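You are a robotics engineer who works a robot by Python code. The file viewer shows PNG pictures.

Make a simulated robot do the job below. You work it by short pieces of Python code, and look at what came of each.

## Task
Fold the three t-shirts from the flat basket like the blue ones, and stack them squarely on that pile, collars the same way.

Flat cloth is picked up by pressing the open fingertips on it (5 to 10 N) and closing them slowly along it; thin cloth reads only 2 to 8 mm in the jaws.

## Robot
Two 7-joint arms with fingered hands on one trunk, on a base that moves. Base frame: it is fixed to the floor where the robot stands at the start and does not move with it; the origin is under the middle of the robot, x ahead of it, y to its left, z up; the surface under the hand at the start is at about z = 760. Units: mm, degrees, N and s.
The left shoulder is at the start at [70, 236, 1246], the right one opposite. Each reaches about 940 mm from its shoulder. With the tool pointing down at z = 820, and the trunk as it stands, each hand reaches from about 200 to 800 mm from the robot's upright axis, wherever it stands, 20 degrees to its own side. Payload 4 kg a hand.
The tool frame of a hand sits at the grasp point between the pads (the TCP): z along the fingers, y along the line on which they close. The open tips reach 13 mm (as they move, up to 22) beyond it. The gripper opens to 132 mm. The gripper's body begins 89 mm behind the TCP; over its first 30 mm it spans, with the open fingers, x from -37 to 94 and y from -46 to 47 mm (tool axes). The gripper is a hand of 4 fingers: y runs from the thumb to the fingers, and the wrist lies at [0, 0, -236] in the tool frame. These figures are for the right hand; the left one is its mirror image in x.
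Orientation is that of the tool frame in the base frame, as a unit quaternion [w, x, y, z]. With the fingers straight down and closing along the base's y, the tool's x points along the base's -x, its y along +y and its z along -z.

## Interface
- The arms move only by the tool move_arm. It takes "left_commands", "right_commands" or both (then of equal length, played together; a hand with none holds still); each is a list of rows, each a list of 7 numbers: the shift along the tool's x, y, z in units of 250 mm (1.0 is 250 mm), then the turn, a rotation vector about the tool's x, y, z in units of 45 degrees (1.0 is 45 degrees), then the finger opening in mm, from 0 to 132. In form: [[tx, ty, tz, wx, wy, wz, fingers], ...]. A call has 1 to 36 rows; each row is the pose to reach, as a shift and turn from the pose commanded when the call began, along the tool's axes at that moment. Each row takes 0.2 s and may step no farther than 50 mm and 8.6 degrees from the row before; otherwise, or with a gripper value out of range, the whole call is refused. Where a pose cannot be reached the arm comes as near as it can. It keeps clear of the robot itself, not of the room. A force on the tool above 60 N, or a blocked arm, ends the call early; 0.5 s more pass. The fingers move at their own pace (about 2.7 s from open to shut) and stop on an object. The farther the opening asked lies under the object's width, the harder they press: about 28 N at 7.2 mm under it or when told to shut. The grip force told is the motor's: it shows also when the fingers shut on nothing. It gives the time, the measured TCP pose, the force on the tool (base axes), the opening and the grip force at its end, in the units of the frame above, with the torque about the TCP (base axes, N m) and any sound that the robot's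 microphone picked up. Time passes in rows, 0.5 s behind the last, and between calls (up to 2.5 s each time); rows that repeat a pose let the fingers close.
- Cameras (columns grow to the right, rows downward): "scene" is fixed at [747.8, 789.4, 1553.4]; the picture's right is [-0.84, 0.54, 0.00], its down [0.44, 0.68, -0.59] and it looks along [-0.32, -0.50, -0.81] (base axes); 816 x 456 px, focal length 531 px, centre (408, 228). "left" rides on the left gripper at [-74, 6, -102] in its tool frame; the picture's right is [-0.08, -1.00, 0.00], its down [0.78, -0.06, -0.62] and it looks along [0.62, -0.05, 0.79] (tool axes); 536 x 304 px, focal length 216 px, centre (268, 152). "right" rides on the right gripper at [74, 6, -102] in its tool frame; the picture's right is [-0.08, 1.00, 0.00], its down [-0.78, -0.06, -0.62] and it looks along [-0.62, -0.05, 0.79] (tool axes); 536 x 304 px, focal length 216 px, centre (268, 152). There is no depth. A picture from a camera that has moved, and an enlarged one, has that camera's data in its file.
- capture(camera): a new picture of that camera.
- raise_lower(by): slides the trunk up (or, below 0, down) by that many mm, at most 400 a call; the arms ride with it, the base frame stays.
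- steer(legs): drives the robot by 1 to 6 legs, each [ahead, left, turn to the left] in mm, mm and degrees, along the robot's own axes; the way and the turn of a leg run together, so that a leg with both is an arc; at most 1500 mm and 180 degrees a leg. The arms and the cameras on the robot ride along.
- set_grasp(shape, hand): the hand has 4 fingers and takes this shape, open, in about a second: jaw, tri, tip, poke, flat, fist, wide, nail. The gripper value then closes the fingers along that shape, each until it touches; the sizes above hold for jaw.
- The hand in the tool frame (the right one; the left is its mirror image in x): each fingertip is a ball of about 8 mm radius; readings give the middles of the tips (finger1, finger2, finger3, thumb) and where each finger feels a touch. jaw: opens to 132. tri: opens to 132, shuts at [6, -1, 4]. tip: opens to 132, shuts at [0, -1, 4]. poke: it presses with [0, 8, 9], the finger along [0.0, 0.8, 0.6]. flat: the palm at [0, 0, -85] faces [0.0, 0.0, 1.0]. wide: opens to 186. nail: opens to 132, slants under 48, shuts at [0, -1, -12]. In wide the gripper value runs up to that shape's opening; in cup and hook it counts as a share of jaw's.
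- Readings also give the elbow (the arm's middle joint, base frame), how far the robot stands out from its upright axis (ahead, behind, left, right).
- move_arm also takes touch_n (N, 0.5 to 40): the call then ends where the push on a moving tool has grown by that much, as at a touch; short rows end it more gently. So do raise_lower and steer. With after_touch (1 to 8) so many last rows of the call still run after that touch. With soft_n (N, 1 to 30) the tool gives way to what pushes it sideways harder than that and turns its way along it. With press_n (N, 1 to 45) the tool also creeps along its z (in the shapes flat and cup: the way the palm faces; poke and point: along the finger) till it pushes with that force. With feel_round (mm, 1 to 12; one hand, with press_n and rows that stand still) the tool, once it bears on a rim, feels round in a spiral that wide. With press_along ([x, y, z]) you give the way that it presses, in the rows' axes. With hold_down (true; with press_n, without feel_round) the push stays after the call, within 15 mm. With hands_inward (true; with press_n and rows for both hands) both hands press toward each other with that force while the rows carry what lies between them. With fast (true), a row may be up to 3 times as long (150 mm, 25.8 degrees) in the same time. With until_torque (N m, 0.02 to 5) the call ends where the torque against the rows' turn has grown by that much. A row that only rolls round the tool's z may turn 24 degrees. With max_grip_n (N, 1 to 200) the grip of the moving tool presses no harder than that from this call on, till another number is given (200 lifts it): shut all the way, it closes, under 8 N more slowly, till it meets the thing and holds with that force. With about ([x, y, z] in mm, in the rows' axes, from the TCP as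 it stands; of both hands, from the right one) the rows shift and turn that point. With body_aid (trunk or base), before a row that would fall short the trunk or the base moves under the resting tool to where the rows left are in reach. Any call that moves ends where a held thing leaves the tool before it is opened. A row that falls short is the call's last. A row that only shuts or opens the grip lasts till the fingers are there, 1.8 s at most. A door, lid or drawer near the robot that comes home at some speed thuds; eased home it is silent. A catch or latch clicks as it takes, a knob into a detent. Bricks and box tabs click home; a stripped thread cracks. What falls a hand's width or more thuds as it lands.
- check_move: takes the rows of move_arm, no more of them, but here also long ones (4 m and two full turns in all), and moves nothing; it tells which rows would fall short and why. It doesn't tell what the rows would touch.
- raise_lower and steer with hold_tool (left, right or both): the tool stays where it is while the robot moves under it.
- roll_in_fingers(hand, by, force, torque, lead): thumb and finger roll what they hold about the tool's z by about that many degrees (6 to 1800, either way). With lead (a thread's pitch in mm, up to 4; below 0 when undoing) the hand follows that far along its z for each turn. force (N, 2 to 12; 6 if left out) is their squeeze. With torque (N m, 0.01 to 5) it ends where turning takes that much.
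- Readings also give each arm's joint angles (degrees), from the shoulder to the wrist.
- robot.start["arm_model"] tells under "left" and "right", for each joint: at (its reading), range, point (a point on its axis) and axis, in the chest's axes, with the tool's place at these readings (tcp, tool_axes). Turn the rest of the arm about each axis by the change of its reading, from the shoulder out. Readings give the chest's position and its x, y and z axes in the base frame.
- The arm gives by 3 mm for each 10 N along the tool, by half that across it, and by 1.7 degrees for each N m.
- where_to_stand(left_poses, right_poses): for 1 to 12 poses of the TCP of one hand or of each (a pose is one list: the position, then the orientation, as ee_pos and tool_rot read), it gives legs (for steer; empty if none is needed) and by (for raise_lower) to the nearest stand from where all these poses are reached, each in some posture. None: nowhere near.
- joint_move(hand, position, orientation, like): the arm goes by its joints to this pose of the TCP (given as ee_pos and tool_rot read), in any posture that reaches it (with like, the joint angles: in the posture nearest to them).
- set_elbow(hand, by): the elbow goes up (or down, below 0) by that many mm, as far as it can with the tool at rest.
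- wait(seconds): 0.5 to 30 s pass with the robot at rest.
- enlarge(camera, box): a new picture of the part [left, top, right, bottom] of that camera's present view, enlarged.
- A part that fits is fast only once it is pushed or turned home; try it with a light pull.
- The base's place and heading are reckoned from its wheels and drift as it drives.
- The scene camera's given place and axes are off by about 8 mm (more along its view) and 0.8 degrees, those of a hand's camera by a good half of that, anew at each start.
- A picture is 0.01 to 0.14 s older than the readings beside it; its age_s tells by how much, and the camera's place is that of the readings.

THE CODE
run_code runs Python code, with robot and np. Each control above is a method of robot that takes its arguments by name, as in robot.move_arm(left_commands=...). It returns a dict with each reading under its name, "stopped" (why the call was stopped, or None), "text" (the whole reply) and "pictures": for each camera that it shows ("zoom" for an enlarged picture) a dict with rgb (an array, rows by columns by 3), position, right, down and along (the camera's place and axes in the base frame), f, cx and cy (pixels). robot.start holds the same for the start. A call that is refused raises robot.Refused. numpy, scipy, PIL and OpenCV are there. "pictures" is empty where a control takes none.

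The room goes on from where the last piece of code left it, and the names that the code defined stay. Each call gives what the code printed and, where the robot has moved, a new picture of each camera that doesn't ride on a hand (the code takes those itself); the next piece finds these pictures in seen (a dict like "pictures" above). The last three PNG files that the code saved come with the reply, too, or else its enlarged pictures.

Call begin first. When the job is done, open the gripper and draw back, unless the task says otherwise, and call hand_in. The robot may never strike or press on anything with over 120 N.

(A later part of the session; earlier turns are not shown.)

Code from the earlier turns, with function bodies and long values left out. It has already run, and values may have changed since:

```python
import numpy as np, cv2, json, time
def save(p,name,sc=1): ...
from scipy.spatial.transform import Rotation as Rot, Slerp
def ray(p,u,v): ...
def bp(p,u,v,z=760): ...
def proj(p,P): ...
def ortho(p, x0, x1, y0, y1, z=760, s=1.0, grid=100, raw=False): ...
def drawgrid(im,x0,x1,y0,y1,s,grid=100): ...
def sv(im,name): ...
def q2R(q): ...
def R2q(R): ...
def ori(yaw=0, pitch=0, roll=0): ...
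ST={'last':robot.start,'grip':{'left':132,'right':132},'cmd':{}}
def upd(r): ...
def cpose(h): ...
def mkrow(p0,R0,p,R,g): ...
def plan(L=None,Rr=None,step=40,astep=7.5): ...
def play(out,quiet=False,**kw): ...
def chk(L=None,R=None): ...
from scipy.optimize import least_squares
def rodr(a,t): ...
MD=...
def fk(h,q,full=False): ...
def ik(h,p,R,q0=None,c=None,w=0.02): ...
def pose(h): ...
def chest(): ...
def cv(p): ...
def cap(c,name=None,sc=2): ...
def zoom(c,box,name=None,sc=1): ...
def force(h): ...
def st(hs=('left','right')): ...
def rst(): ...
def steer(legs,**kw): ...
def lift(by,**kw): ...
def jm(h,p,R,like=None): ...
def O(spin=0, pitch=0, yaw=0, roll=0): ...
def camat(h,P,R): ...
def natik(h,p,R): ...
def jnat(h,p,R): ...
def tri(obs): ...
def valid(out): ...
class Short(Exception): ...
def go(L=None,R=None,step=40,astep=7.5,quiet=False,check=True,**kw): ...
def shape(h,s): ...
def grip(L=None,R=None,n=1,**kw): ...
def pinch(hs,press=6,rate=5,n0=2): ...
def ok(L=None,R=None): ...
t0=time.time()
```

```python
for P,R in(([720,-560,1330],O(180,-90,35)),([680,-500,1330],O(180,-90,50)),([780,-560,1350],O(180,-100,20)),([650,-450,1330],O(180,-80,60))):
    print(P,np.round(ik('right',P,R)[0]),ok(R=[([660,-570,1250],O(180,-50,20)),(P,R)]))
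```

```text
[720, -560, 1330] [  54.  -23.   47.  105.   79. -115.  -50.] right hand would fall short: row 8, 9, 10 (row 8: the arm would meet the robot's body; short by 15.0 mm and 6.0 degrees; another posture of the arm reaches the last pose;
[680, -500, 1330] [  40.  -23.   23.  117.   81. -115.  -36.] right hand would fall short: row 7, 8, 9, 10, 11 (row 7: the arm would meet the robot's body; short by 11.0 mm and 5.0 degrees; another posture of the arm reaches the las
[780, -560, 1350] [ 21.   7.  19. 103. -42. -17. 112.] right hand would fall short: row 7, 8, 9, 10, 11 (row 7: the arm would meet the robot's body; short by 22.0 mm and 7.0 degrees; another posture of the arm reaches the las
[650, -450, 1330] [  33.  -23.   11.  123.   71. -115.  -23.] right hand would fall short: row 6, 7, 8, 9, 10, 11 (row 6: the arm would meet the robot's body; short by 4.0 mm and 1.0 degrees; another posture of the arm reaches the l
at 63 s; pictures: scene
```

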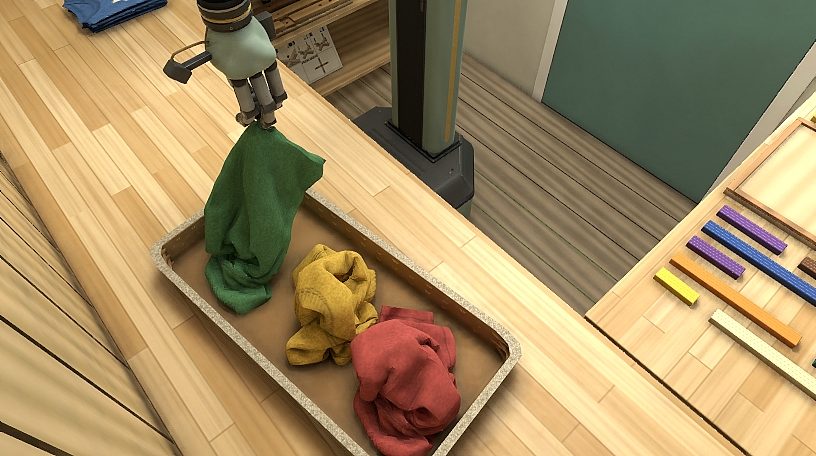

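```python
def elbow(h,by):
    r=upd(robot.set_elbow(hand=h,by=by)); return r
t0=time.time()
elbow('right',120); st(['right']); print(time.time()-t0)
for P,R in(([720,-560,1330],O(180,-90,35)),([680,-500,1330],O(180,-90,50)),([780,-560,1350],O(180,-100,20)),([650,-450,1330],O(180,-80,60))):
    print(P,np.round(ik('right',P,R)[0]),ok(R=[([660,-570,1250],O(180,-50,20)),(P,R)]))
```

```text
t=64.4 stopped=None base=[44,-294,0.0] chestz=1454
 r p=[601.6, -619.1, 1209.9] z=[0.62, 0.0, -0.79] y=[-0.0, -1.0, -0.0] F=[-0.8, 0.2, -0.2] op=132.1 gf=0.1 j=[20, 34, -19, 128, 76, -115, 47] el=[240, -719, 1191]
7.973315238952637
[720, -560, 1330] [  54.  -23.   47.  105.   79. -115.  -50.] right hand would fall short: row 8, 9, 10 (row 8: the arm would meet the robot's body; short by 17.0 mm and 7.0 degrees; another posture of the arm reaches the last pose;
[680, -500, 1330] [  40.  -23.   23.  117.   81. -115.  -35.] right hand would fall short: row 7, 8, 9, 10, 11 (row 7: the arm would meet the robot's body; short by 11.0 mm and 5.0 degrees; another posture of the arm reaches the las
[780, -560, 1350] [  98.  -23.  116.   95.   84.  -94. -107.] right hand would fall short: row 7, 8, 9, 10, 11 (row 7: the arm would meet the robot's body; short by 22.0 mm and 7.0 degrees; another posture of the arm reaches the las
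[650, -450, 1330] [  32.  -23.   11.  123.   71. -115.  -23.] right hand would fall short: row 7, 8, 9, 10, 11 (row 7: joint 6 at its end (1 is at the shoulder); short by 23.0 mm and 8.0 degrees; another posture of the arm reaches t
at 64 s; pictures: scene
```

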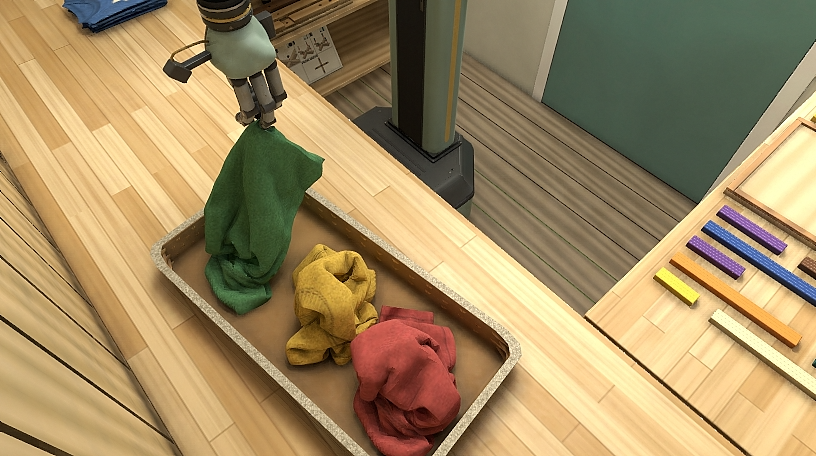

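```python
for h in MD: MD[h]['rg'][3,1]=135
PREF=np.array([80,35,-95,95,-45,-10,0.]); PW=np.array([.2,.5,1,0,.5,1,0])
def ik2(h,p,R,q0,c=None):
    c0,C=c or chest(); m=MD[h]; pl=C.T@(np.array(p)-c0); Rl=C.T@R.as_matrix()
    mid=m['rg'].mean(1); half=(m['rg'][:,1]-m['rg'][:,0])/2
    q0=np.clip(q0,m['rg'][:,0]+.5,m['rg'][:,1]-.5)
    def f(q):
        a,B=fk(h,q); return np.r_[a-pl,Rot.from_matrix(B@Rl.T).as_rotvec()*200,((q-mid)/half)**5*2,(q-PREF)*PW*.02]
    s=least_squares(f,q0,bounds=(m['rg'][:,0],m['rg'][:,1]),max_nfev=80)
    e=f(s.x); return s.x,np.linalg.norm(e[:3]),np.degrees(np.linalg.norm(e[3:6])/200)
def outik(h,p,R,c=None):
    sols=[]
    for j7 in(-100,0,100):
        q0=PREF.copy(); q0[6]=j7; sols.append(ik2(h,p,R,q0,c))
    return min(sols,key=lambda x:round(x[1]+x[2])+abs(x[0][6])/1000)
def jout(h,p,R):
    q,e,ea=outik(h,p,R); print(h,np.round(q),round(e),round(ea))
    return jm(h,p,R,like=q)
for cz in(1450,1330):
  c=(np.array([50,-294,cz]),np.eye(3))
  for P,pit in(([450,-400,775],0),([650,-400,775],0),([820,-400,775],0),([820,-400,775],-30),([650,-200,775],0),([650,-650,775],0),([650,-450,1200],0),([650,-450,1250],-45),([700,-450,1400],-70)):
    print(cz,P,pit,[ (s,np.round(x[0]).astype(int).tolist(),round(x[1]+x[2])) for s in(0,90) for x in [outik('right',P,O(s,pit),c)]])
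P,R=[600,-560,1250],O(90,-80,20)
print(outik('right',P,R))
```

```text
1450 [450, -400, 775] 0 [(0, [50, 22, -100, 78, -55, -30, 49], 0), (90, [50, 22, -100, 78, -55, -30, -41], 0)]
1450 [650, -400, 775] 0 [(0, [43, -6, -22, 16, -21, -57, -52], 0), (90, [58, -10, -147, 14, -38, 30, -33], 6)]
1450 [820, -400, 775] 0 [(0, [49, -8, -7, 10, 0, -44, -79], 96), (90, [60, -7, -147, 11, -23, 24, -30], 99)]
1450 [820, -400, 775] -30 [(0, [45, -7, -25, 10, 0, -22, -64], 52), (90, [45, -7, -26, 10, 0, -22, -153], 52)]
1450 [650, -200, 775] 0 [(0, [43, -23, -23, 10, -1, -51, -57], 41), (90, [58, -23, -147, 16, -34, 21, -20], 48)]
1450 [650, -650, 775] 0 [(0, [58, 11, -147, 14, -29, 38, 44], 1), (90, [58, 11, -147, 14, -29, 38, -46], 1)]
1450 [650, -450, 1200] 0 [(0, [115, 20, -122, 82, -70, 26, 60], 0), (90, [115, 20, -122, 82, -70, 26, -30], 0)]
1450 [650, -450, 1250] -45 [(0, [116, 36, -115, 123, -67, -31, 84], 0), (90, [116, 36, -115, 123, -67, -31, -6], 0)]
1450 [700, -450, 1400] -70 [(0, [125, 38, -112, 124, -67, -47, 82], 0), (90, [125, 38, -112, 124, -67, -47, -8], 0)]
1330 [450, -400, 775] 0 [(0, [70, 25, -111, 100, -64, -22, 73], 0), (90, [70, 25, -111, 100, -64, -22, -17], 0)]
1330 [650, -400, 775] 0 [(0, [70, 8, -103, 46, -66, -4, 40], 0), (90, [70, 8, -103, 46, -66, -4, -50], 0)]
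1330 [820, -400, 775] 0 [(0, [59, -9, -6, 10, 0, -59, -79], 48), (90, [71, -8, -147, 14, -34, 35, -33], 55)]
1330 [820, -400, 775] -30 [(0, [61, -1, -83, 19, -34, -21, 5], 0), (90, [61, -1, -83, 19, -34, -21, -85], 0)]
1330 [650, -200, 775] 0 [(0, [50, -23, -24, 18, -16, -71, -42], 0), (90, [75, -23, -145, 31, -43, 29, -15], 16)]
1330 [650, -650, 775] 0 [(0, [69, 33, -99, 49, -63, 0, 17], 0), (90, [69, 33, -99, 49, -63, 0, -73], 0)]
1330 [650, -450, 1200] 0 [(0, [130, 15, -129, 78, -72, 43, 56], 0), (90, [130, 15, -129, 78, -72, 43, -34], 0)]
1330 [650, -450, 1250] -45 [(0, [135, 35, -115, 121, -68, -13, 83], 0), (90, [135, 35, -115, 121, -68, -13, -7], 0)]
1330 [700, -450, 1400] -70 [(0, [140, 37, -110, 118, -68, -29, 78], 0), (90, [140, 37, -110, 118, -68, -29, -12], 0)]
(array([  52.67864315,   86.96531612,  -91.19479256,  134.77330764,
         28.55692032,  -22.92223137, -115.83237115]), np.float64(0.05551910747385868), np.float64(0.01344288952916485))
at 64 s; pictures: none, as the robot has not moved
```

```python
t0=time.time()
jout('right',[660,-560,1220],O(90,-75,18)); st(['right'])
pR=cap('right')
def upright(p,name,sc=2,crop=None):
    # re-render a hand picture as an upright view along the same heading
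    a=np.array(p['along']); r=np.cross(a,[0,0,1.]); r/=np.linalg.norm(r); d=np.cross(a,r)
    H,W=p['rgb'].shape[:2]; f=p['f']
    cs=np.array([ray(p,u,v) for u in(0,W) for v in(0,H)]); xs=f*(cs@r)/(cs@a); ys=f*(cs@d)/(cs@a)
    x0,x1,y0,y1=xs.min(),xs.max(),ys.min(),ys.max()
    q=dict(position=p['position'],right=r,down=d,along=a,f=f*sc,cx=-x0*sc,cy=-y0*sc)
    U,V=np.meshgrid(np.arange(int((x1-x0)*sc))+.5,np.arange(int((y1-y0)*sc))+.5)
    D=a+r*((U-q['cx'])/q['f'])[...,None]+d*((V-q['cy'])/q['f'])[...,None]
    uv,_=proj(p,np.array(p['position'])+D*100)
    q['rgb']=cv2.remap(np.asarray(p['rgb']).astype(np.uint8),(uv[...,0]-.5).astype(np.float32),(uv[...,1]-.5).astype(np.float32),cv2.INTER_CUBIC)
    if name: sv(q['rgb'],name)
    return q
q=upright(pR,'right.png',1.6); print(time.time()-t0)
```

```text
right [  58.   79.  -90.  125.   17.  -27. -108.] 0 0
t=68.7 stopped=None base=[44,-294,0.0] chestz=1452
 r p=[659.7, -558.8, 1220.4] z=[0.92, 0.3, -0.26] y=[-0.25, -0.08, -0.96] F=[0.1, 0.1, 0.6] op=132.1 gf=0.0 j=[57, 79, -88, 126, 16, -28, -107] el=[196, -866, 1400]
31.709900856018066
at 69 s; pictures: scene, right.png
```

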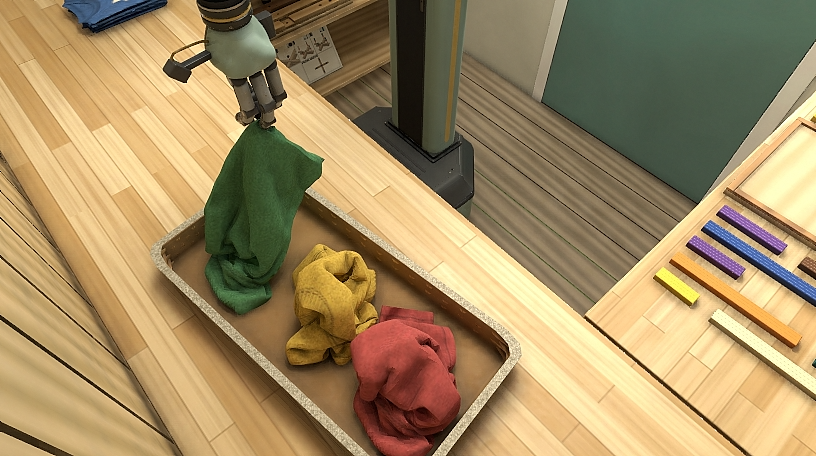

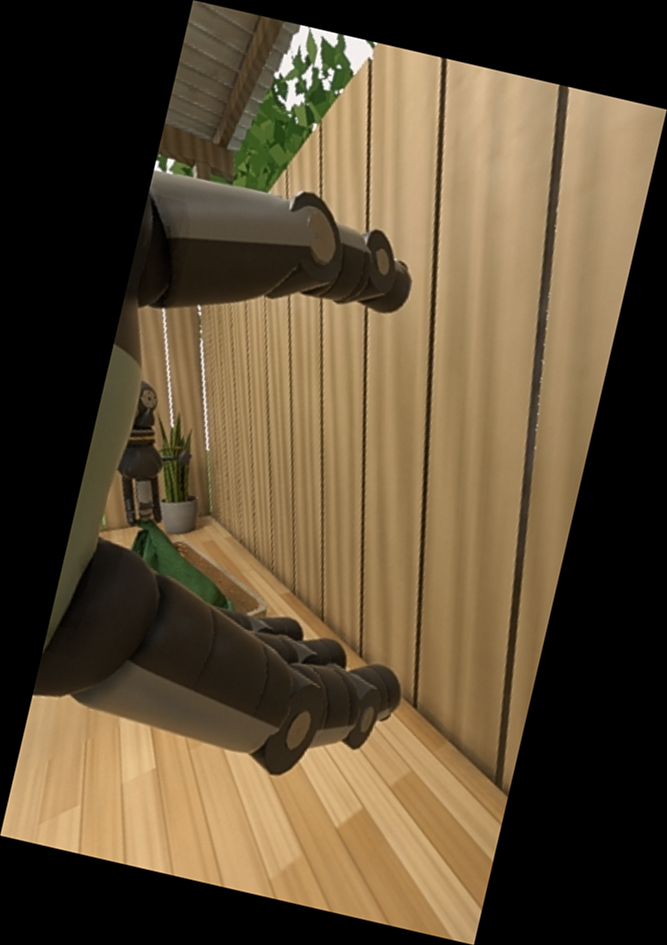

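```python
t0=time.time()
go(L=[([700,80,1080],O(0,-40))],R=[([620,-560,1180],O(90,-65,35))]); st()
elbow('left',300); st(['left'])
print(ok(L=[([700,60,1400],O(0,-50))]),ok(L=[([700,60,1400],O(-45,-50))]))
print(time.time()-t0)
```

```text
t=72.1 stopped=None base=[44,-294,0.0] chestz=1456
 l p=[700.7, 78.7, 1078.3] z=[0.65, -0.01, -0.76] y=[0.01, 1.0, -0.0] F=[0.8, -0.1, -1.1] op=0.3 gf=28.2 j=[21, -10, 35, 102, -21, -80, 74] el=[264, -104, 1143]
 r p=[621.2, -562.2, 1179.6] z=[0.75, 0.52, -0.42] y=[-0.34, -0.24, -0.91] F=[-0.2, 0.4, 0.8] op=132.1 gf=0.1 j=[59, 85, -87, 121, -1, -5, -106] el=[169, -875, 1427]
t=74.7 stopped=None base=[44,-294,0.0] chestz=1456
 l p=[699.5, 81.6, 1079.3] z=[0.65, -0.0, -0.76] y=[0.0, 1.0, -0.0] F=[-0.1, 0.9, -0.4] op=0.3 gf=27.8 j=[21, 47, -14, 98, -57, -45, 172] el=[233, 190, 1238]
ok ok
43.362828731536865
at 75 s; pictures: scene
```

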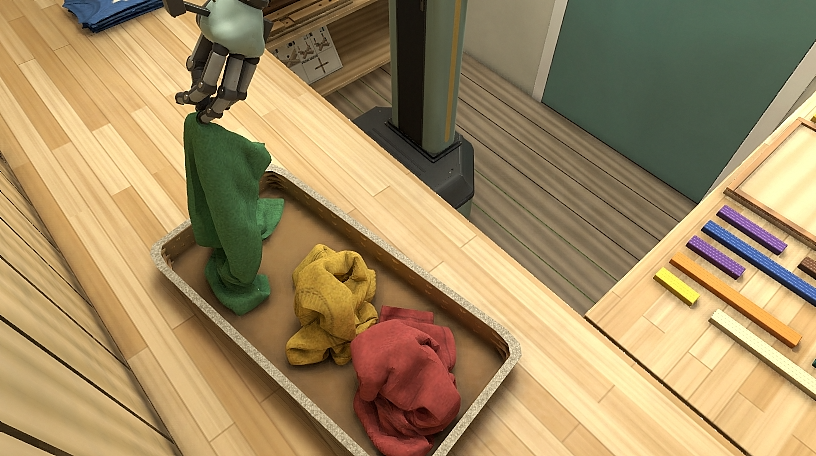

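```python
t0=time.time()
go(L=[([700,70,1230],O(-80,-45)),([700,60,1380],O(-160,-50))],step=30); st(['left'])
elbow('left',250); st(['left'])
q=upright(cap('right'),'right.png',1.6)
print(time.time()-t0)
```

```text
t=81.1 stopped=None base=[44,-294,0.0] chestz=1455
 l p=[697.4, 59.4, 1379.5] z=[0.77, -0.01, -0.64] y=[0.21, -0.94, 0.27] F=[-0.2, 0.1, 0.1] op=0.3 gf=28.0 j=[90, 68, -63, 113, -77, -23, 58] el=[276, 257, 1468]
t=83.6 stopped=None base=[44,-294,0.0] chestz=1455
 l p=[697.5, 58.9, 1380.0] z=[0.77, -0.01, -0.64] y=[0.21, -0.94, 0.27] F=[-0.2, -0.5, -1.4] op=0.3 gf=27.9 j=[154, 59, -146, 116, -45, -11, 69] el=[229, 230, 1618]
50.54138684272766
at 84 s; pictures: scene, right.png
```

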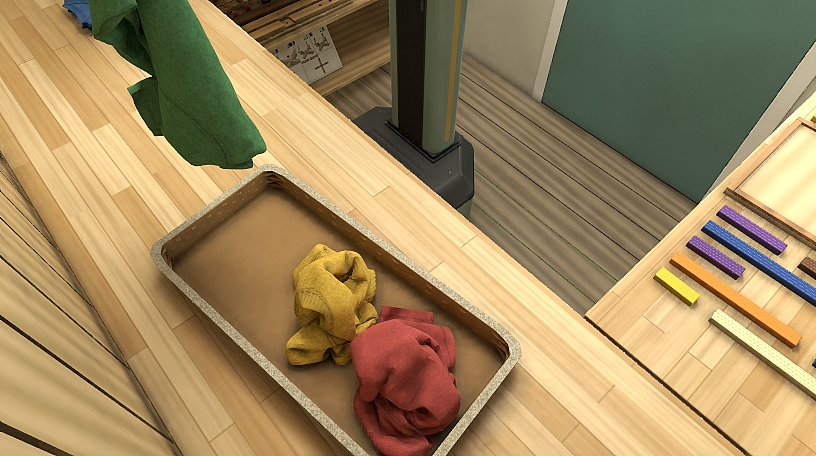

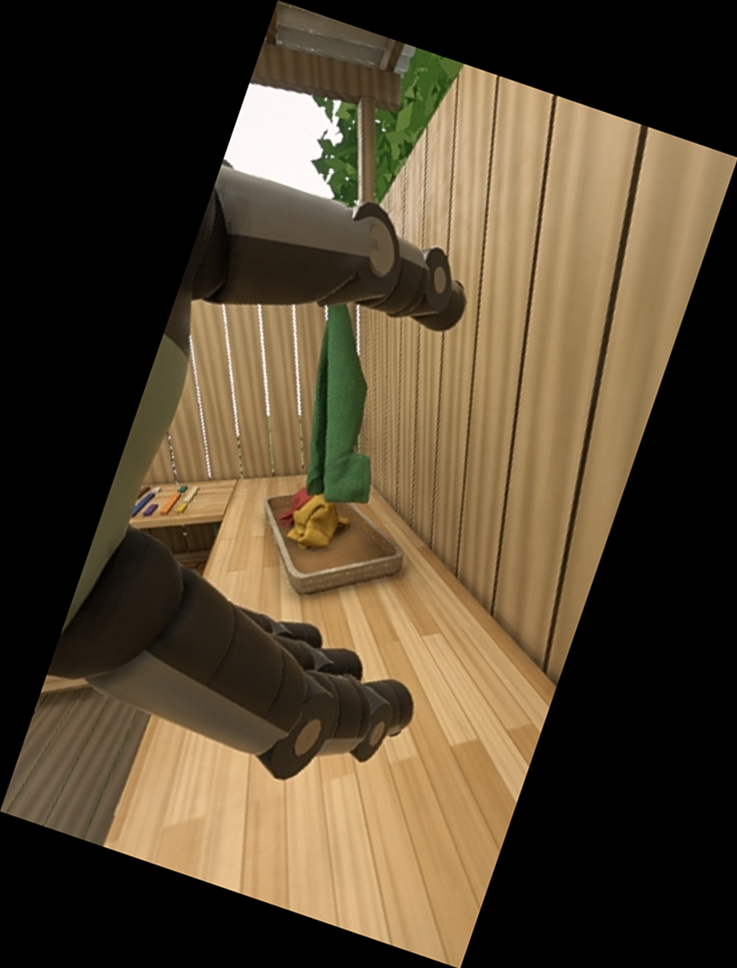

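```python
t0=time.time()
go(L=[([680,-170,1380],O(-160,-50)),([680,-170,1270],O(-160,-50))],step=30); st(['left'])
def zoomP(c,pts,name=None,sc=1,pad=10,p=None):
    p=p or cap(c); uv,_=proj(p,np.array(pts,float)); H,W=p['rgb'].shape[:2]
    b=[max(0,uv[:,0].min()-pad),max(0,uv[:,1].min()-pad),min(W,uv[:,0].max()+pad),min(H,uv[:,1].max()+pad)]
    return zoom(c,b,name,sc)
def box(u0,u1,v0,v1,z0,z1): return [[u,v,z] for u in(u0,u1) for v in(v0,v1) for z in(z0,z1)]
zs=zoomP('scene',box(600,760,-250,-90,800,1100),'z.png',1.4)
zr=zoomP('right',box(600,760,-200,-140,800,1280)); q=upright(zr,'right.png',1.6)
print(time.time()-t0)
```

```text
t=87.6 stopped=None base=[44,-294,0.0] chestz=1456
 l p=[679.5, -167.9, 1269.0] z=[0.77, -0.01, -0.64] y=[0.21, -0.94, 0.27] F=[-0.3, 0.7, -0.4] op=0.3 gf=28.4 j=[123, 28, -123, 120, -60, -34, 107] el=[391, 83, 1613]
26.14724373817444
at 89 s; pictures: scene, z.png, right.png
```

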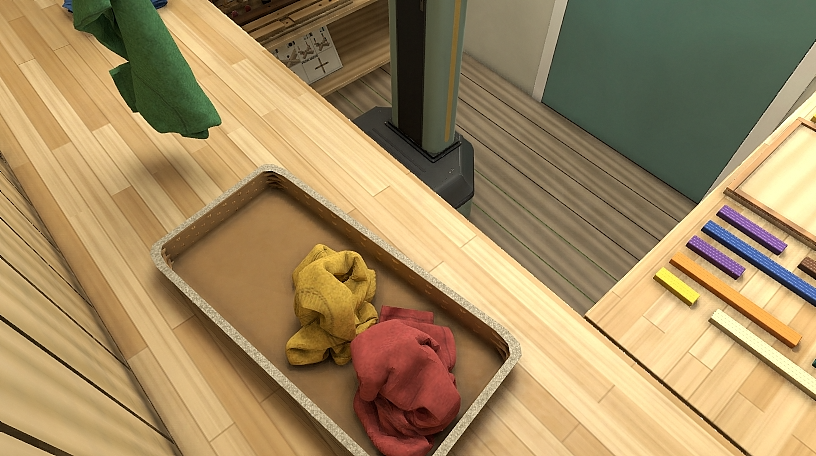

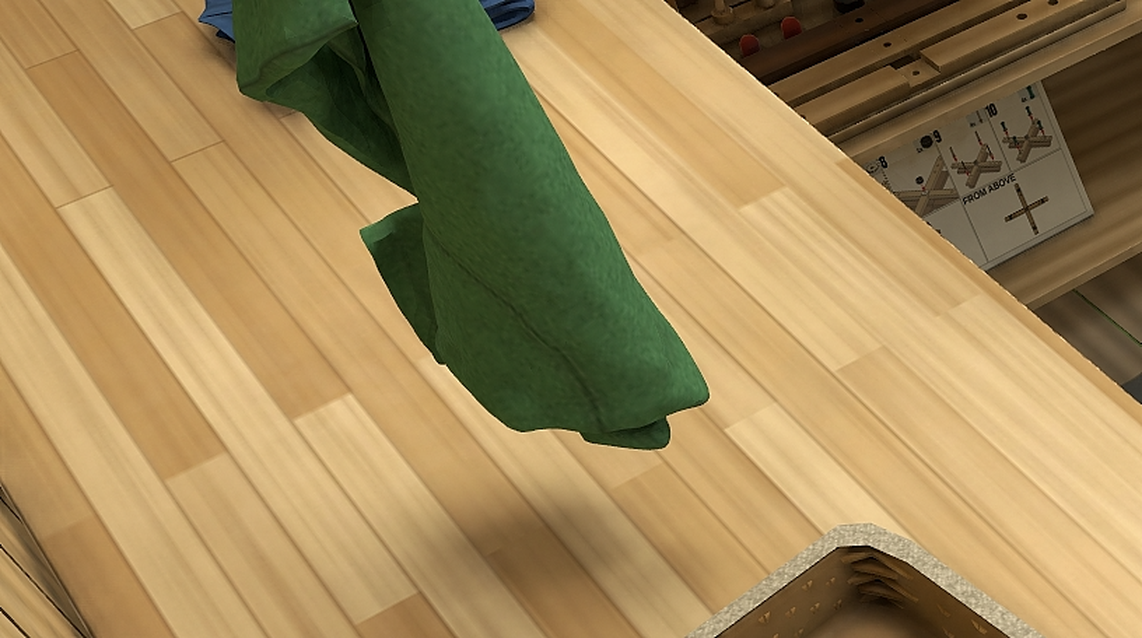

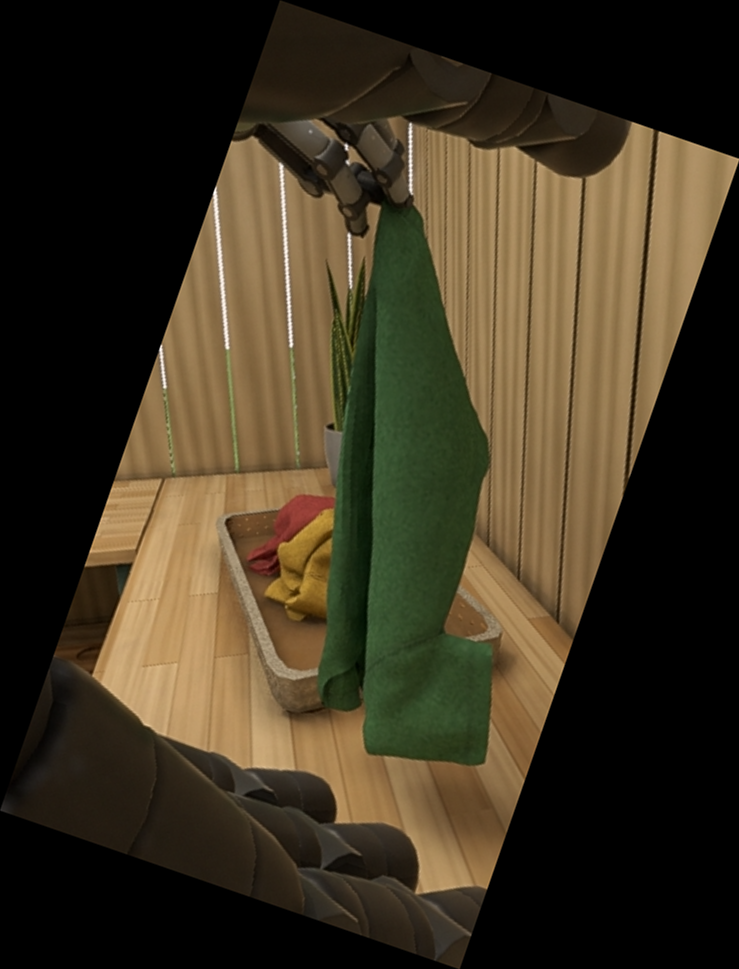

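```python
t0=time.time()
print(ok(L=[([620,-430,1270],O(-170,-40,-15))]))
print(ok(R=[([600,-750,1200],O(130,-50,10))]))
go(L=[([620,-430,1270],O(-170,-40,-15))],R=[([600,-780,1220],O(130,-50,10))],step=35)
lift(-130); st()
print(ok(L=[([600,-330,1000],O(-180,-25,-10)),([580,-200,860],O(-180,-10,0)),([570,-100,800],O(-180,0,0))]))
print(time.time()-t0)
```

```text
ok
ok
!! left off by 7.0 0.8
STOP: None []
t=97.3 stopped=None base=[44,-294,0.0] chestz=1325
 l p=[613.2, -429.2, 1142.8] z=[0.62, -0.18, -0.76] y=[-0.14, -0.98, 0.11] F=[0.3, -0.2, 0.4] op=0.3 gf=28.5 j=[122, -4, -110, 101, -62, -14, 101] el=[414, -111, 1496]
 r p=[598.2, -782.8, 1089.3] z=[0.76, 0.14, -0.64] y=[-0.37, -0.72, -0.59] F=[-0.2, -0.3, 0.1] op=132.1 gf=0.0 j=[73, 100, -82, 117, -30, -5, -127] el=[85, -879, 1339]
ok
36.03330683708191
at 98 s; pictures: scene
```

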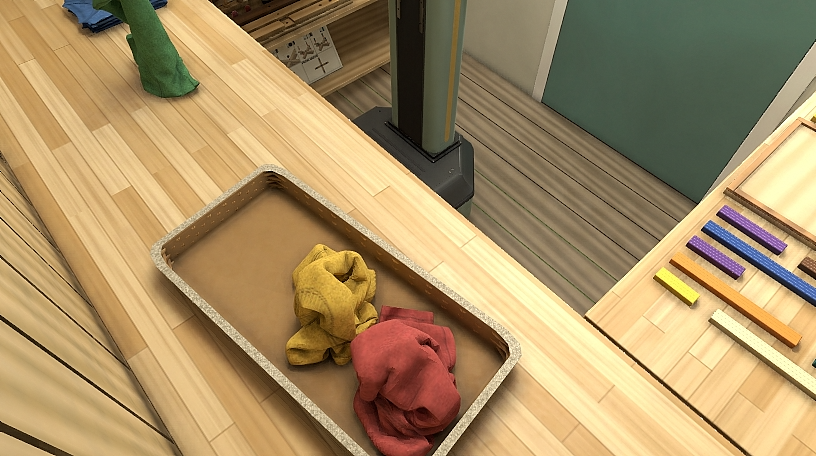

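```python
t0=time.time()
go(L=[([600,-310,1000],O(-180,-25,-10)),([580,-190,870],O(-180,-10,0)),([570,-110,800],O(-180,0,0))],step=30)
Rv=O(90,0,0,roll=-30)
print(ok(R=[([600,-560,1100],O(90,-20,0,roll=-15))]))
go(R=[([620,-480,1100],O(90,-10,0,roll=-20))]); st()
pR=cap('right')
def top(p,name,z=770,reg=(350,980,-720,20),s=1.5,grid=50): sv(ortho(p,*reg,z=z,s=s,grid=grid),name)
top(pR,'o.png')
zs=zoomP('scene',box(450,800,-600,-80,760,800),'z.png',1.4)
print(time.time()-t0)
```

```text
ok
t=106.1 stopped=None base=[44,-294,0.0] chestz=1325
 l p=[571.4, -105.2, 799.6] z=[0.01, 0.0, -1.0] y=[0.0, -1.0, -0.0] F=[-0.2, 0.2, -0.1] op=0.3 gf=27.8 j=[85, 28, -122, 87, -55, -4, 60] el=[432, 82, 1275]
 r p=[621.6, -481.3, 1097.3] z=[0.16, -0.35, -0.92] y=[-0.99, -0.0, -0.17] F=[0.8, -0.0, -0.1] op=132.1 gf=0.1 j=[120, 15, -122, 97, -82, 12, -16] el=[420, -596, 1485]
53.00982594490051
at 106 s; pictures: scene, o.png, z.png
```

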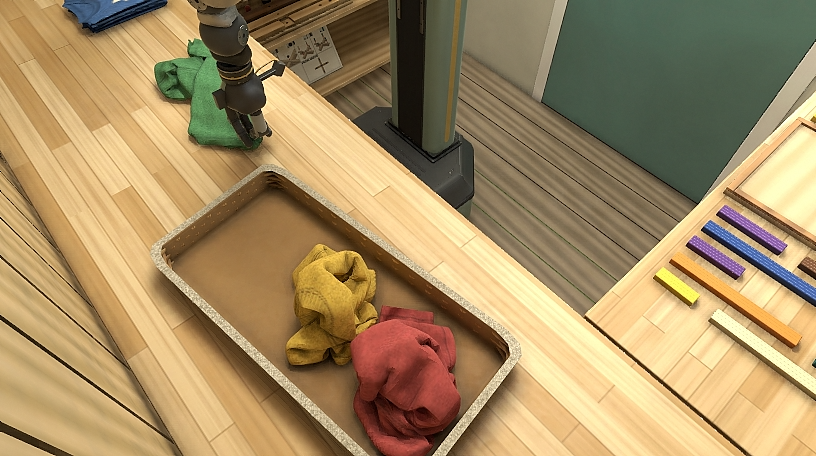

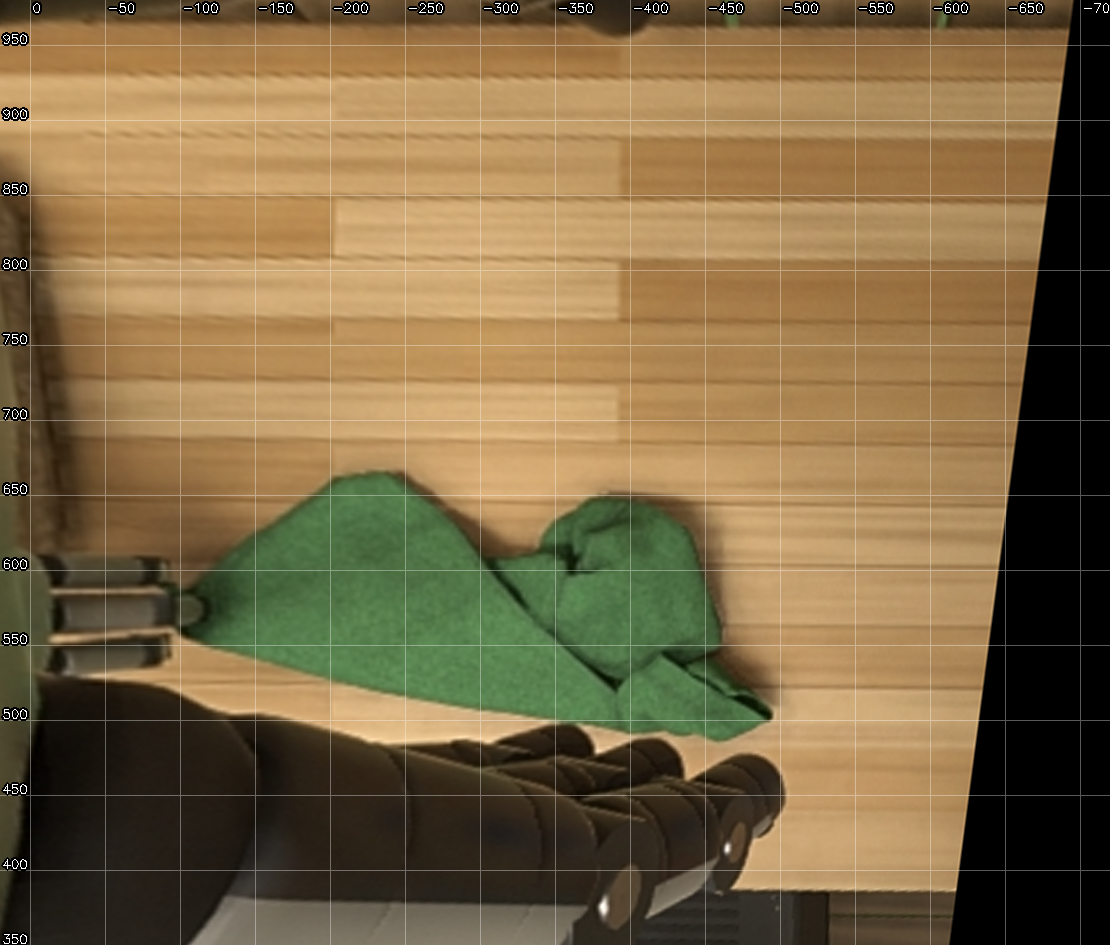

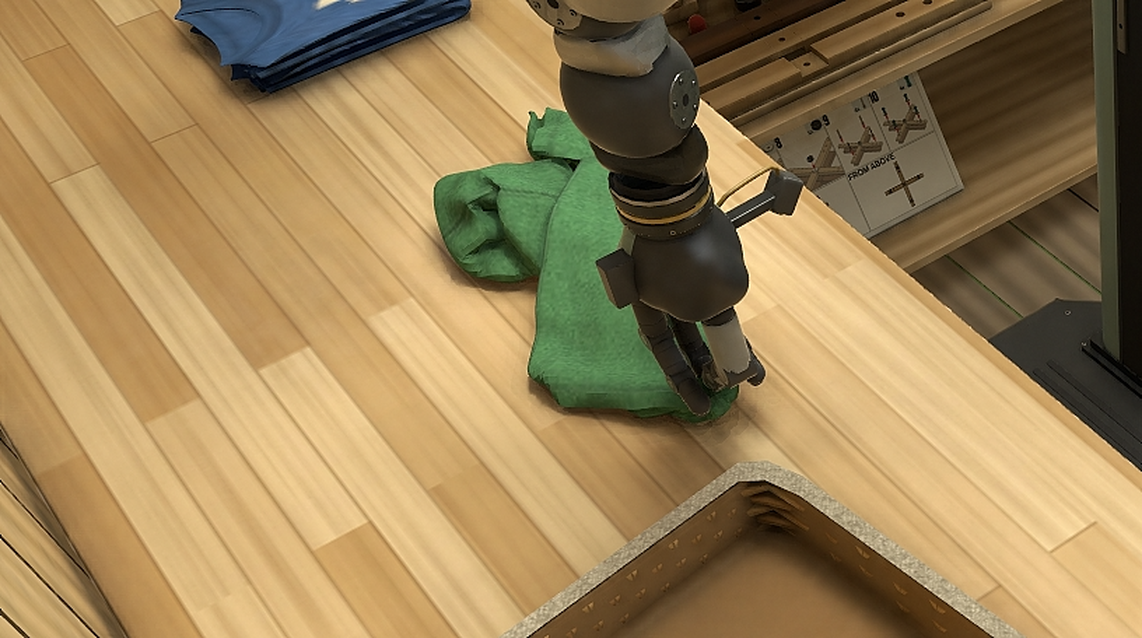

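```python
def enh(im,g=1.0):
    lab=cv2.cvtColor(np.ascontiguousarray(im),cv2.COLOR_RGB2LAB)
    lab[...,0]=cv2.createCLAHE(clipLimit=2.5,tileGridSize=(4,4)).apply(lab[...,0])
    return cv2.cvtColor(lab,cv2.COLOR_LAB2RGB)
def hiortho(c,reg,z=770,s=2.0,tile=260,p=None):
    p=p or cap(c); u0,u1,v0,v1=reg
    base=ortho(p,u0,u1,v0,v1,z=z,s=s,raw=True)
    nu=int(np.ceil((u1-u0)/tile)); nv=int(np.ceil((v1-v0)/tile))
    for i in range(nu):
        for j in range(nv):
            a0,a1=u0+(u1-u0)*i/nu,u0+(u1-u0)*(i+1)/nu; b0,b1=v0+(v1-v0)*j/nv,v0+(v1-v0)*(j+1)/nv
            try: zz=zoomP(c,box(a0,a1,b0,b1,z,z),pad=3,p=p)
            except Exception as e: continue
            im=ortho(zz,u0,u1,v0,v1,z=z,s=s,raw=True)
            m=dict(zz); m['rgb']=np.full_like(zz['rgb'],255); mk=ortho(m,u0,u1,v0,v1,z=z,s=s,raw=True)[...,0]==255
            mk=cv2.erode(mk.astype(np.uint8),np.ones((5,5)))>0
            M=np.zeros_like(mk); M[max(0,int((u1-a1)*s)-1):int((u1-a0)*s)+1,max(0,int((v1-b1)*s)-1):int((v1-b0)*s)+1]=True
            base[mk&M]=im[mk&M]
    return base
def view(c,reg,name='o.png',z=770,s=2.0,grid=50,tile=260,e=True):
    im=hiortho(c,reg,z,s,tile)
    if e: im=enh(im)
    sv(drawgrid(im,*reg,s,grid),name)
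t0=time.time()
view('right',(450,720,-520,-60),s=2.5)
zs=zoomP('scene',box(560,690,-260,-90,760,790),'z.png',1.4)
cap('left','left.png')
print(time.time()-t0)
```

```text
7.691152095794678
at 106 s; pictures: o.png, z.png, left.png
```

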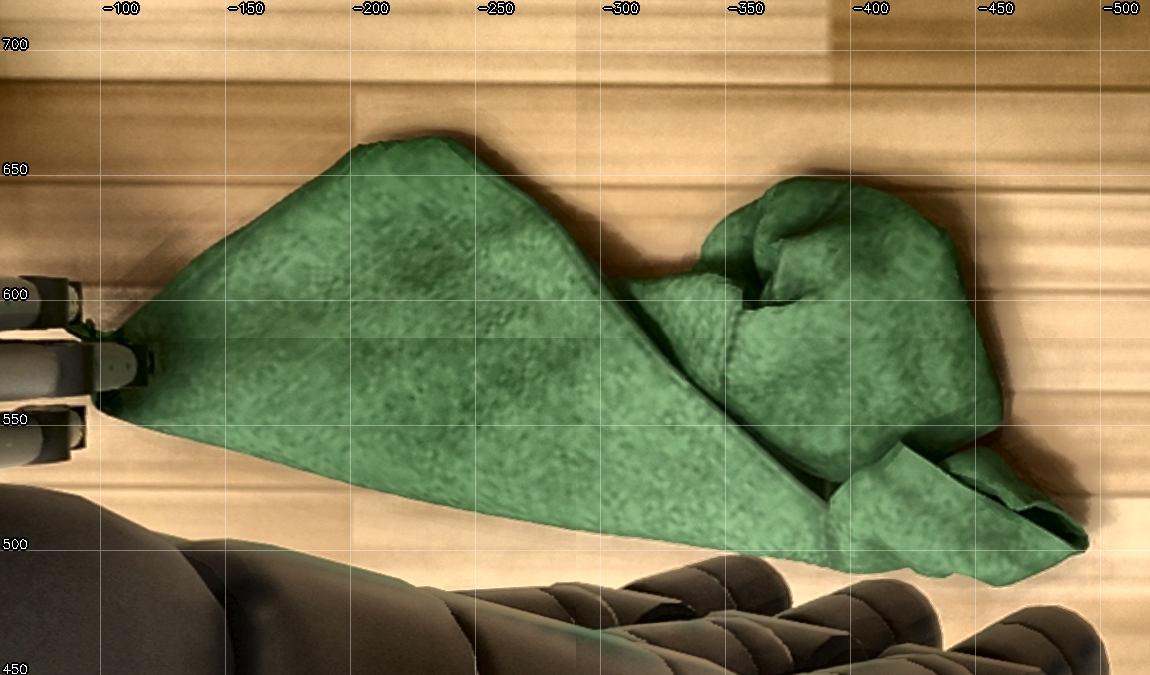

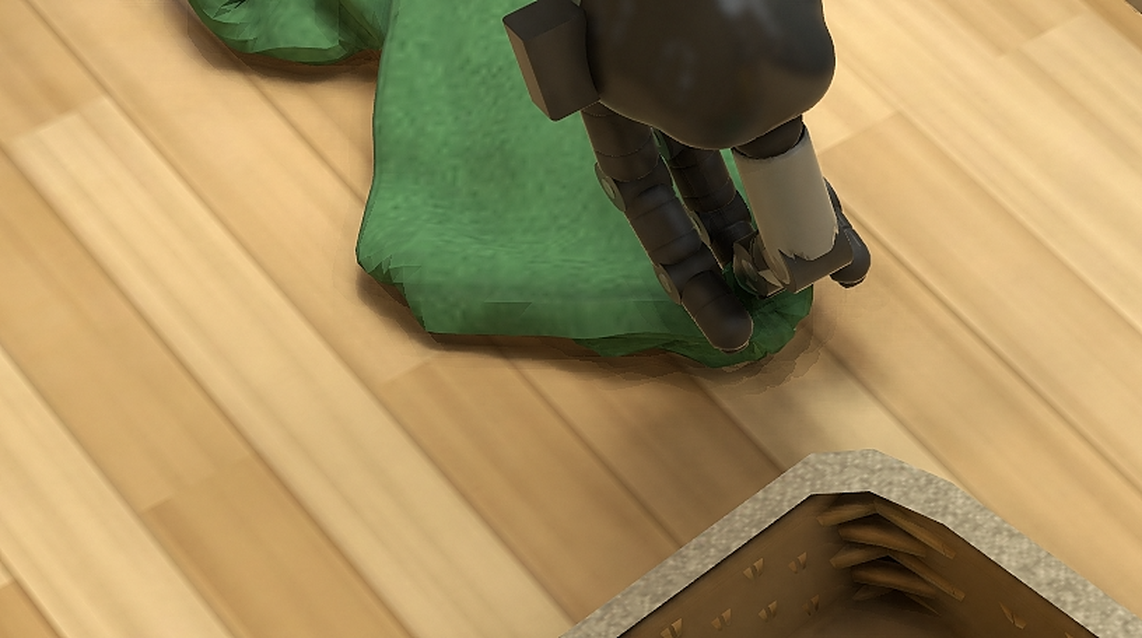

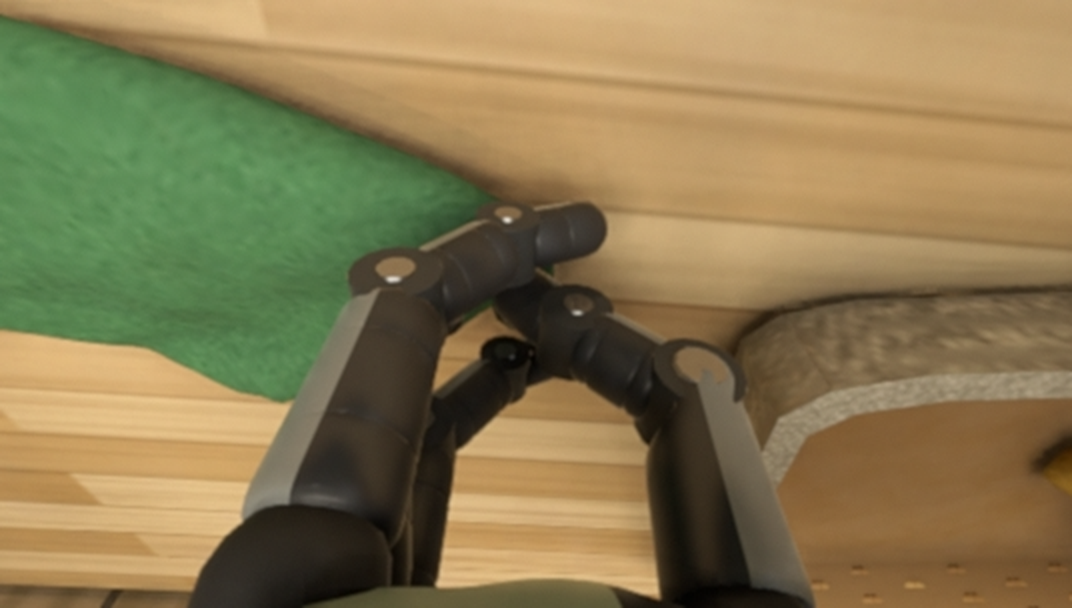

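```python
t0=time.time()
go(L=[([570,-110,790],None,50)]); grip(L=60)
go(L=[([570,-110,900],None,60),([560,-20,1100],O(180,-20),60)],R=[([560,-470,1100],O(90,0),45),([508,-460,1000],O(90,0),45)],step=45)
shape('right','tip'); ST['grip']['right']=45
steer([[35,-40,0]]); lift(-110)
go(R=[([508,-460,850],O(90,0),45)]); st()
def mark(p,pts,name,sc=2):
    im=cv2.resize(np.asarray(p['rgb']).astype(np.uint8),None,fx=sc,fy=sc,interpolation=cv2.INTER_CUBIC)
    for P in pts:
        uv,_=proj(p,P); cv2.drawMarker(im,(int(uv[0]*sc),int(uv[1]*sc)),(255,0,255),cv2.MARKER_CROSS,14,1)
    sv(im,name)
mark(cap('right'),[[508,-460,770],[538,-460,770],[478,-460,770]],'right.png')
print(time.time()-t0)
```

```text
t=116.9 stopped=None base=[85,-337,-0.3] chestz=1214
 l p=[591.7, -56.9, 990.3] z=[0.34, -0.0, -0.94] y=[0.0, -1.0, 0.0] F=[-0.0, 0.4, -1.1] op=58.9 gf=0.0 j=[123, 58, -116, 127, -74, -4, 67] el=[336, 179, 1316]
 r p=[510.1, -461.2, 848.9] z=[-0.0, 0.0, -1.0] y=[-1.0, 0.0, 0.0] F=[-0.1, 0.2, -0.2] op=58.9 gf=0.1 j=[106, 29, -120, 120, -64, 1, -2] el=[461, -711, 1289]
24.627163887023926
at 117 s; pictures: scene, right.png
```

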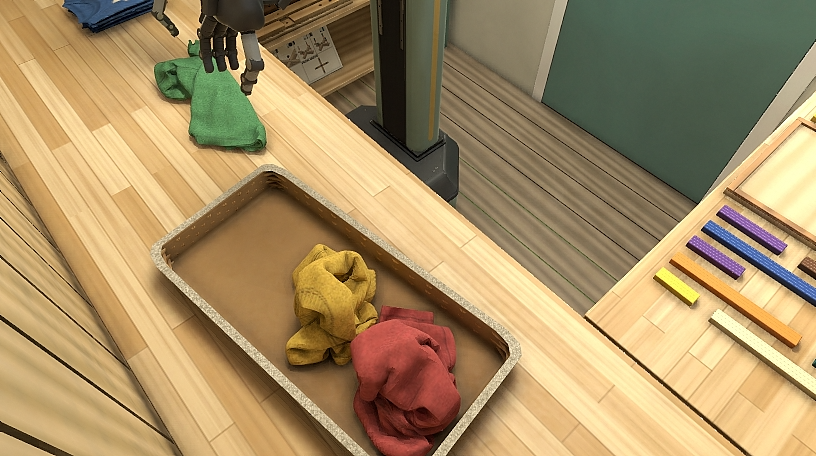

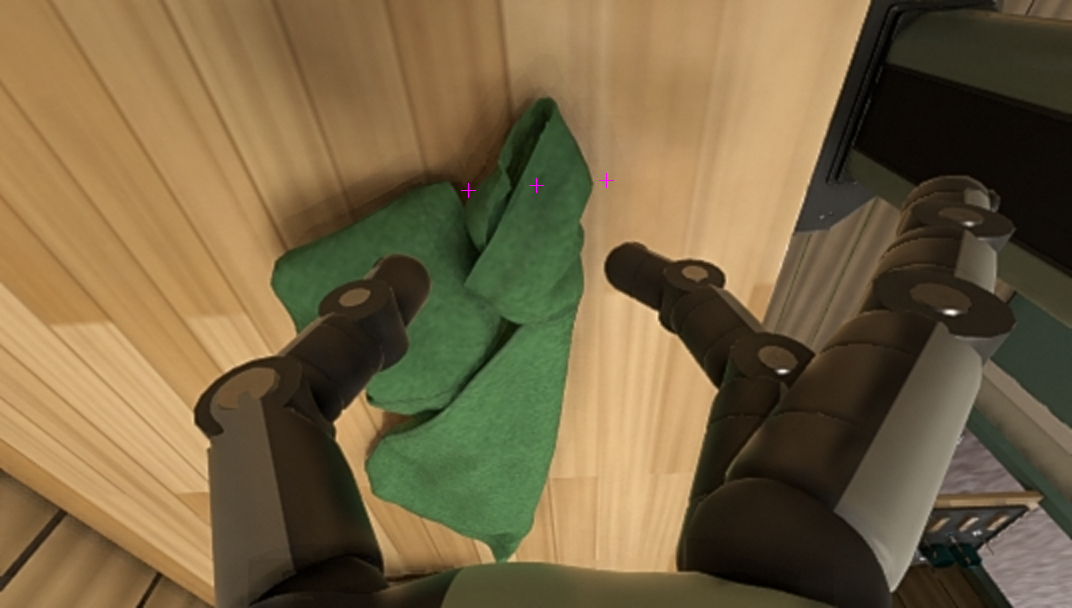

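```python
t0=time.time()
go(R=[([508,-465,795],O(90,0),45)],step=25)
r=go(R=[([508,-465,765],O(90,0),45)],step=5,touch_n=4,quiet=True); st(['right'])
r=pinch('right',press=6); st(['right']); print(r['right_fingertips'],r.get('right_touch'))
p,R=pose('right')
go(R=[(p+[0,0,30],O(90,0))],step=15); go(R=[(p+[0,-20,120],O(90,0))],step=30); st(['right'])
cap('right','right.png'); print(time.time()-t0)
```

```text
t=120.1 stopped=stopped in row 6 (right hand): the force on the tool changed by as much as was asked; the commanded pose now lies on the row's line, as far along as the tool got base=[85,-337,-0.3] chestz=1211
 r p=[510.6, -466.2, 775.5] z=[-0.0, 0.0, -1.0] y=[-1.0, 0.0, 0.0] F=[-0.2, -0.2, 0.9] op=45.4 gf=0.0 j=[98, 27, -125, 115, -58, -6, -6] el=[470, -704, 1239]
t=125.5 stopped=None base=[85,-337,-0.3] chestz=1211
 r p=[510.3, -466.5, 772.7] z=[0.0, 0.0, -1.0] y=[-1.0, 0.0, -0.0] F=[0.8, 0.9, 5.9] op=9.1 gf=27.7 j=[98, 27, -125, 114, -58, -6, -6] el=[469, -704, 1236]
[[22.8, 77.9, 3.8], [-0.5, 6.3, 1.8], [-23.0, 78.3, 4.3], [0.4, -11.3, 0.6]] [None, None, None, [1.1, -12.1, 12.9]]
t=127.6 stopped=None base=[85,-337,-0.3] chestz=1210
 r p=[510.5, -484.9, 889.5] z=[-0.01, -0.01, -1.0] y=[-1.0, 0.0, 0.01] F=[-0.7, 0.0, -0.4] op=9.0 gf=28.1 j=[112, 33, -118, 123, -67, 7, -3] el=[440, -738, 1311]
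75.7791051864624
at 128 s; pictures: scene, right.png
```

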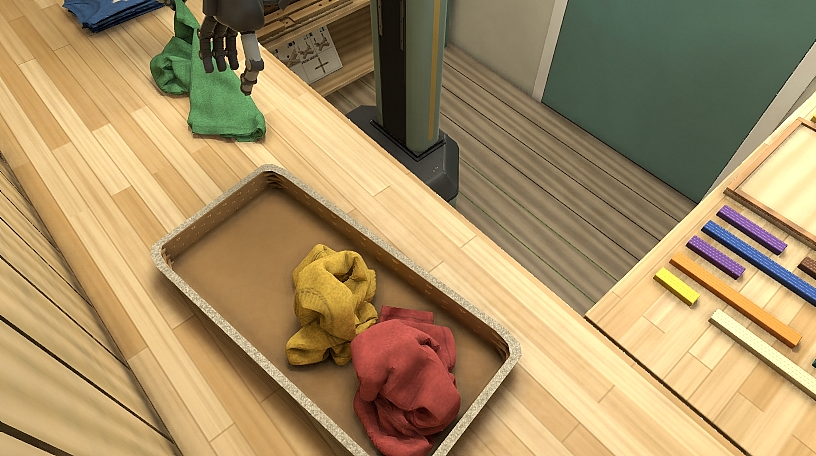

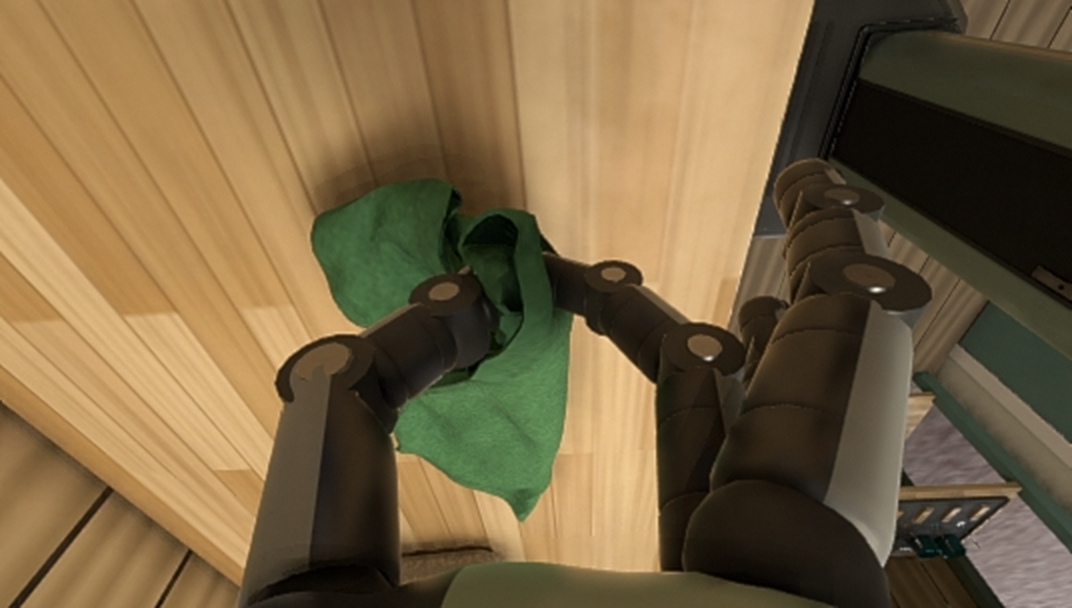

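```python
t0=time.time()
shape('left','tip')
go(L=[([600,-150,1020],O(90,-10,0,roll=5),132)],R=[([530,-620,1000],O(90,-10))],step=30); st()
pL=cap('left'); upright(pL,'left.png',1.8)
zs=zoomP('scene',box(450,750,-650,-100,760,850),'z.png',1.4)
print(time.time()-t0)
```

```text
t=132.6 stopped=None base=[85,-337,-0.3] chestz=1209
 l p=[602.8, -152.4, 1020.9] z=[0.17, 0.09, -0.98] y=[-0.98, 0.0, -0.17] F=[0.2, 0.6, 0.1] op=132.1 gf=0.1 j=[130, 32, -120, 114, -73, 16, -12] el=[399, 62, 1395]
 r p=[528.4, -619.6, 998.2] z=[0.16, -0.01, -0.99] y=[-0.99, -0.0, -0.16] F=[0.6, 0.2, -1.3] op=9.1 gf=27.7 j=[133, 58, -122, 130, -77, 11, -21] el=[311, -849, 1339]
32.96806049346924
at 133 s; pictures: scene, left.png, z.png
```

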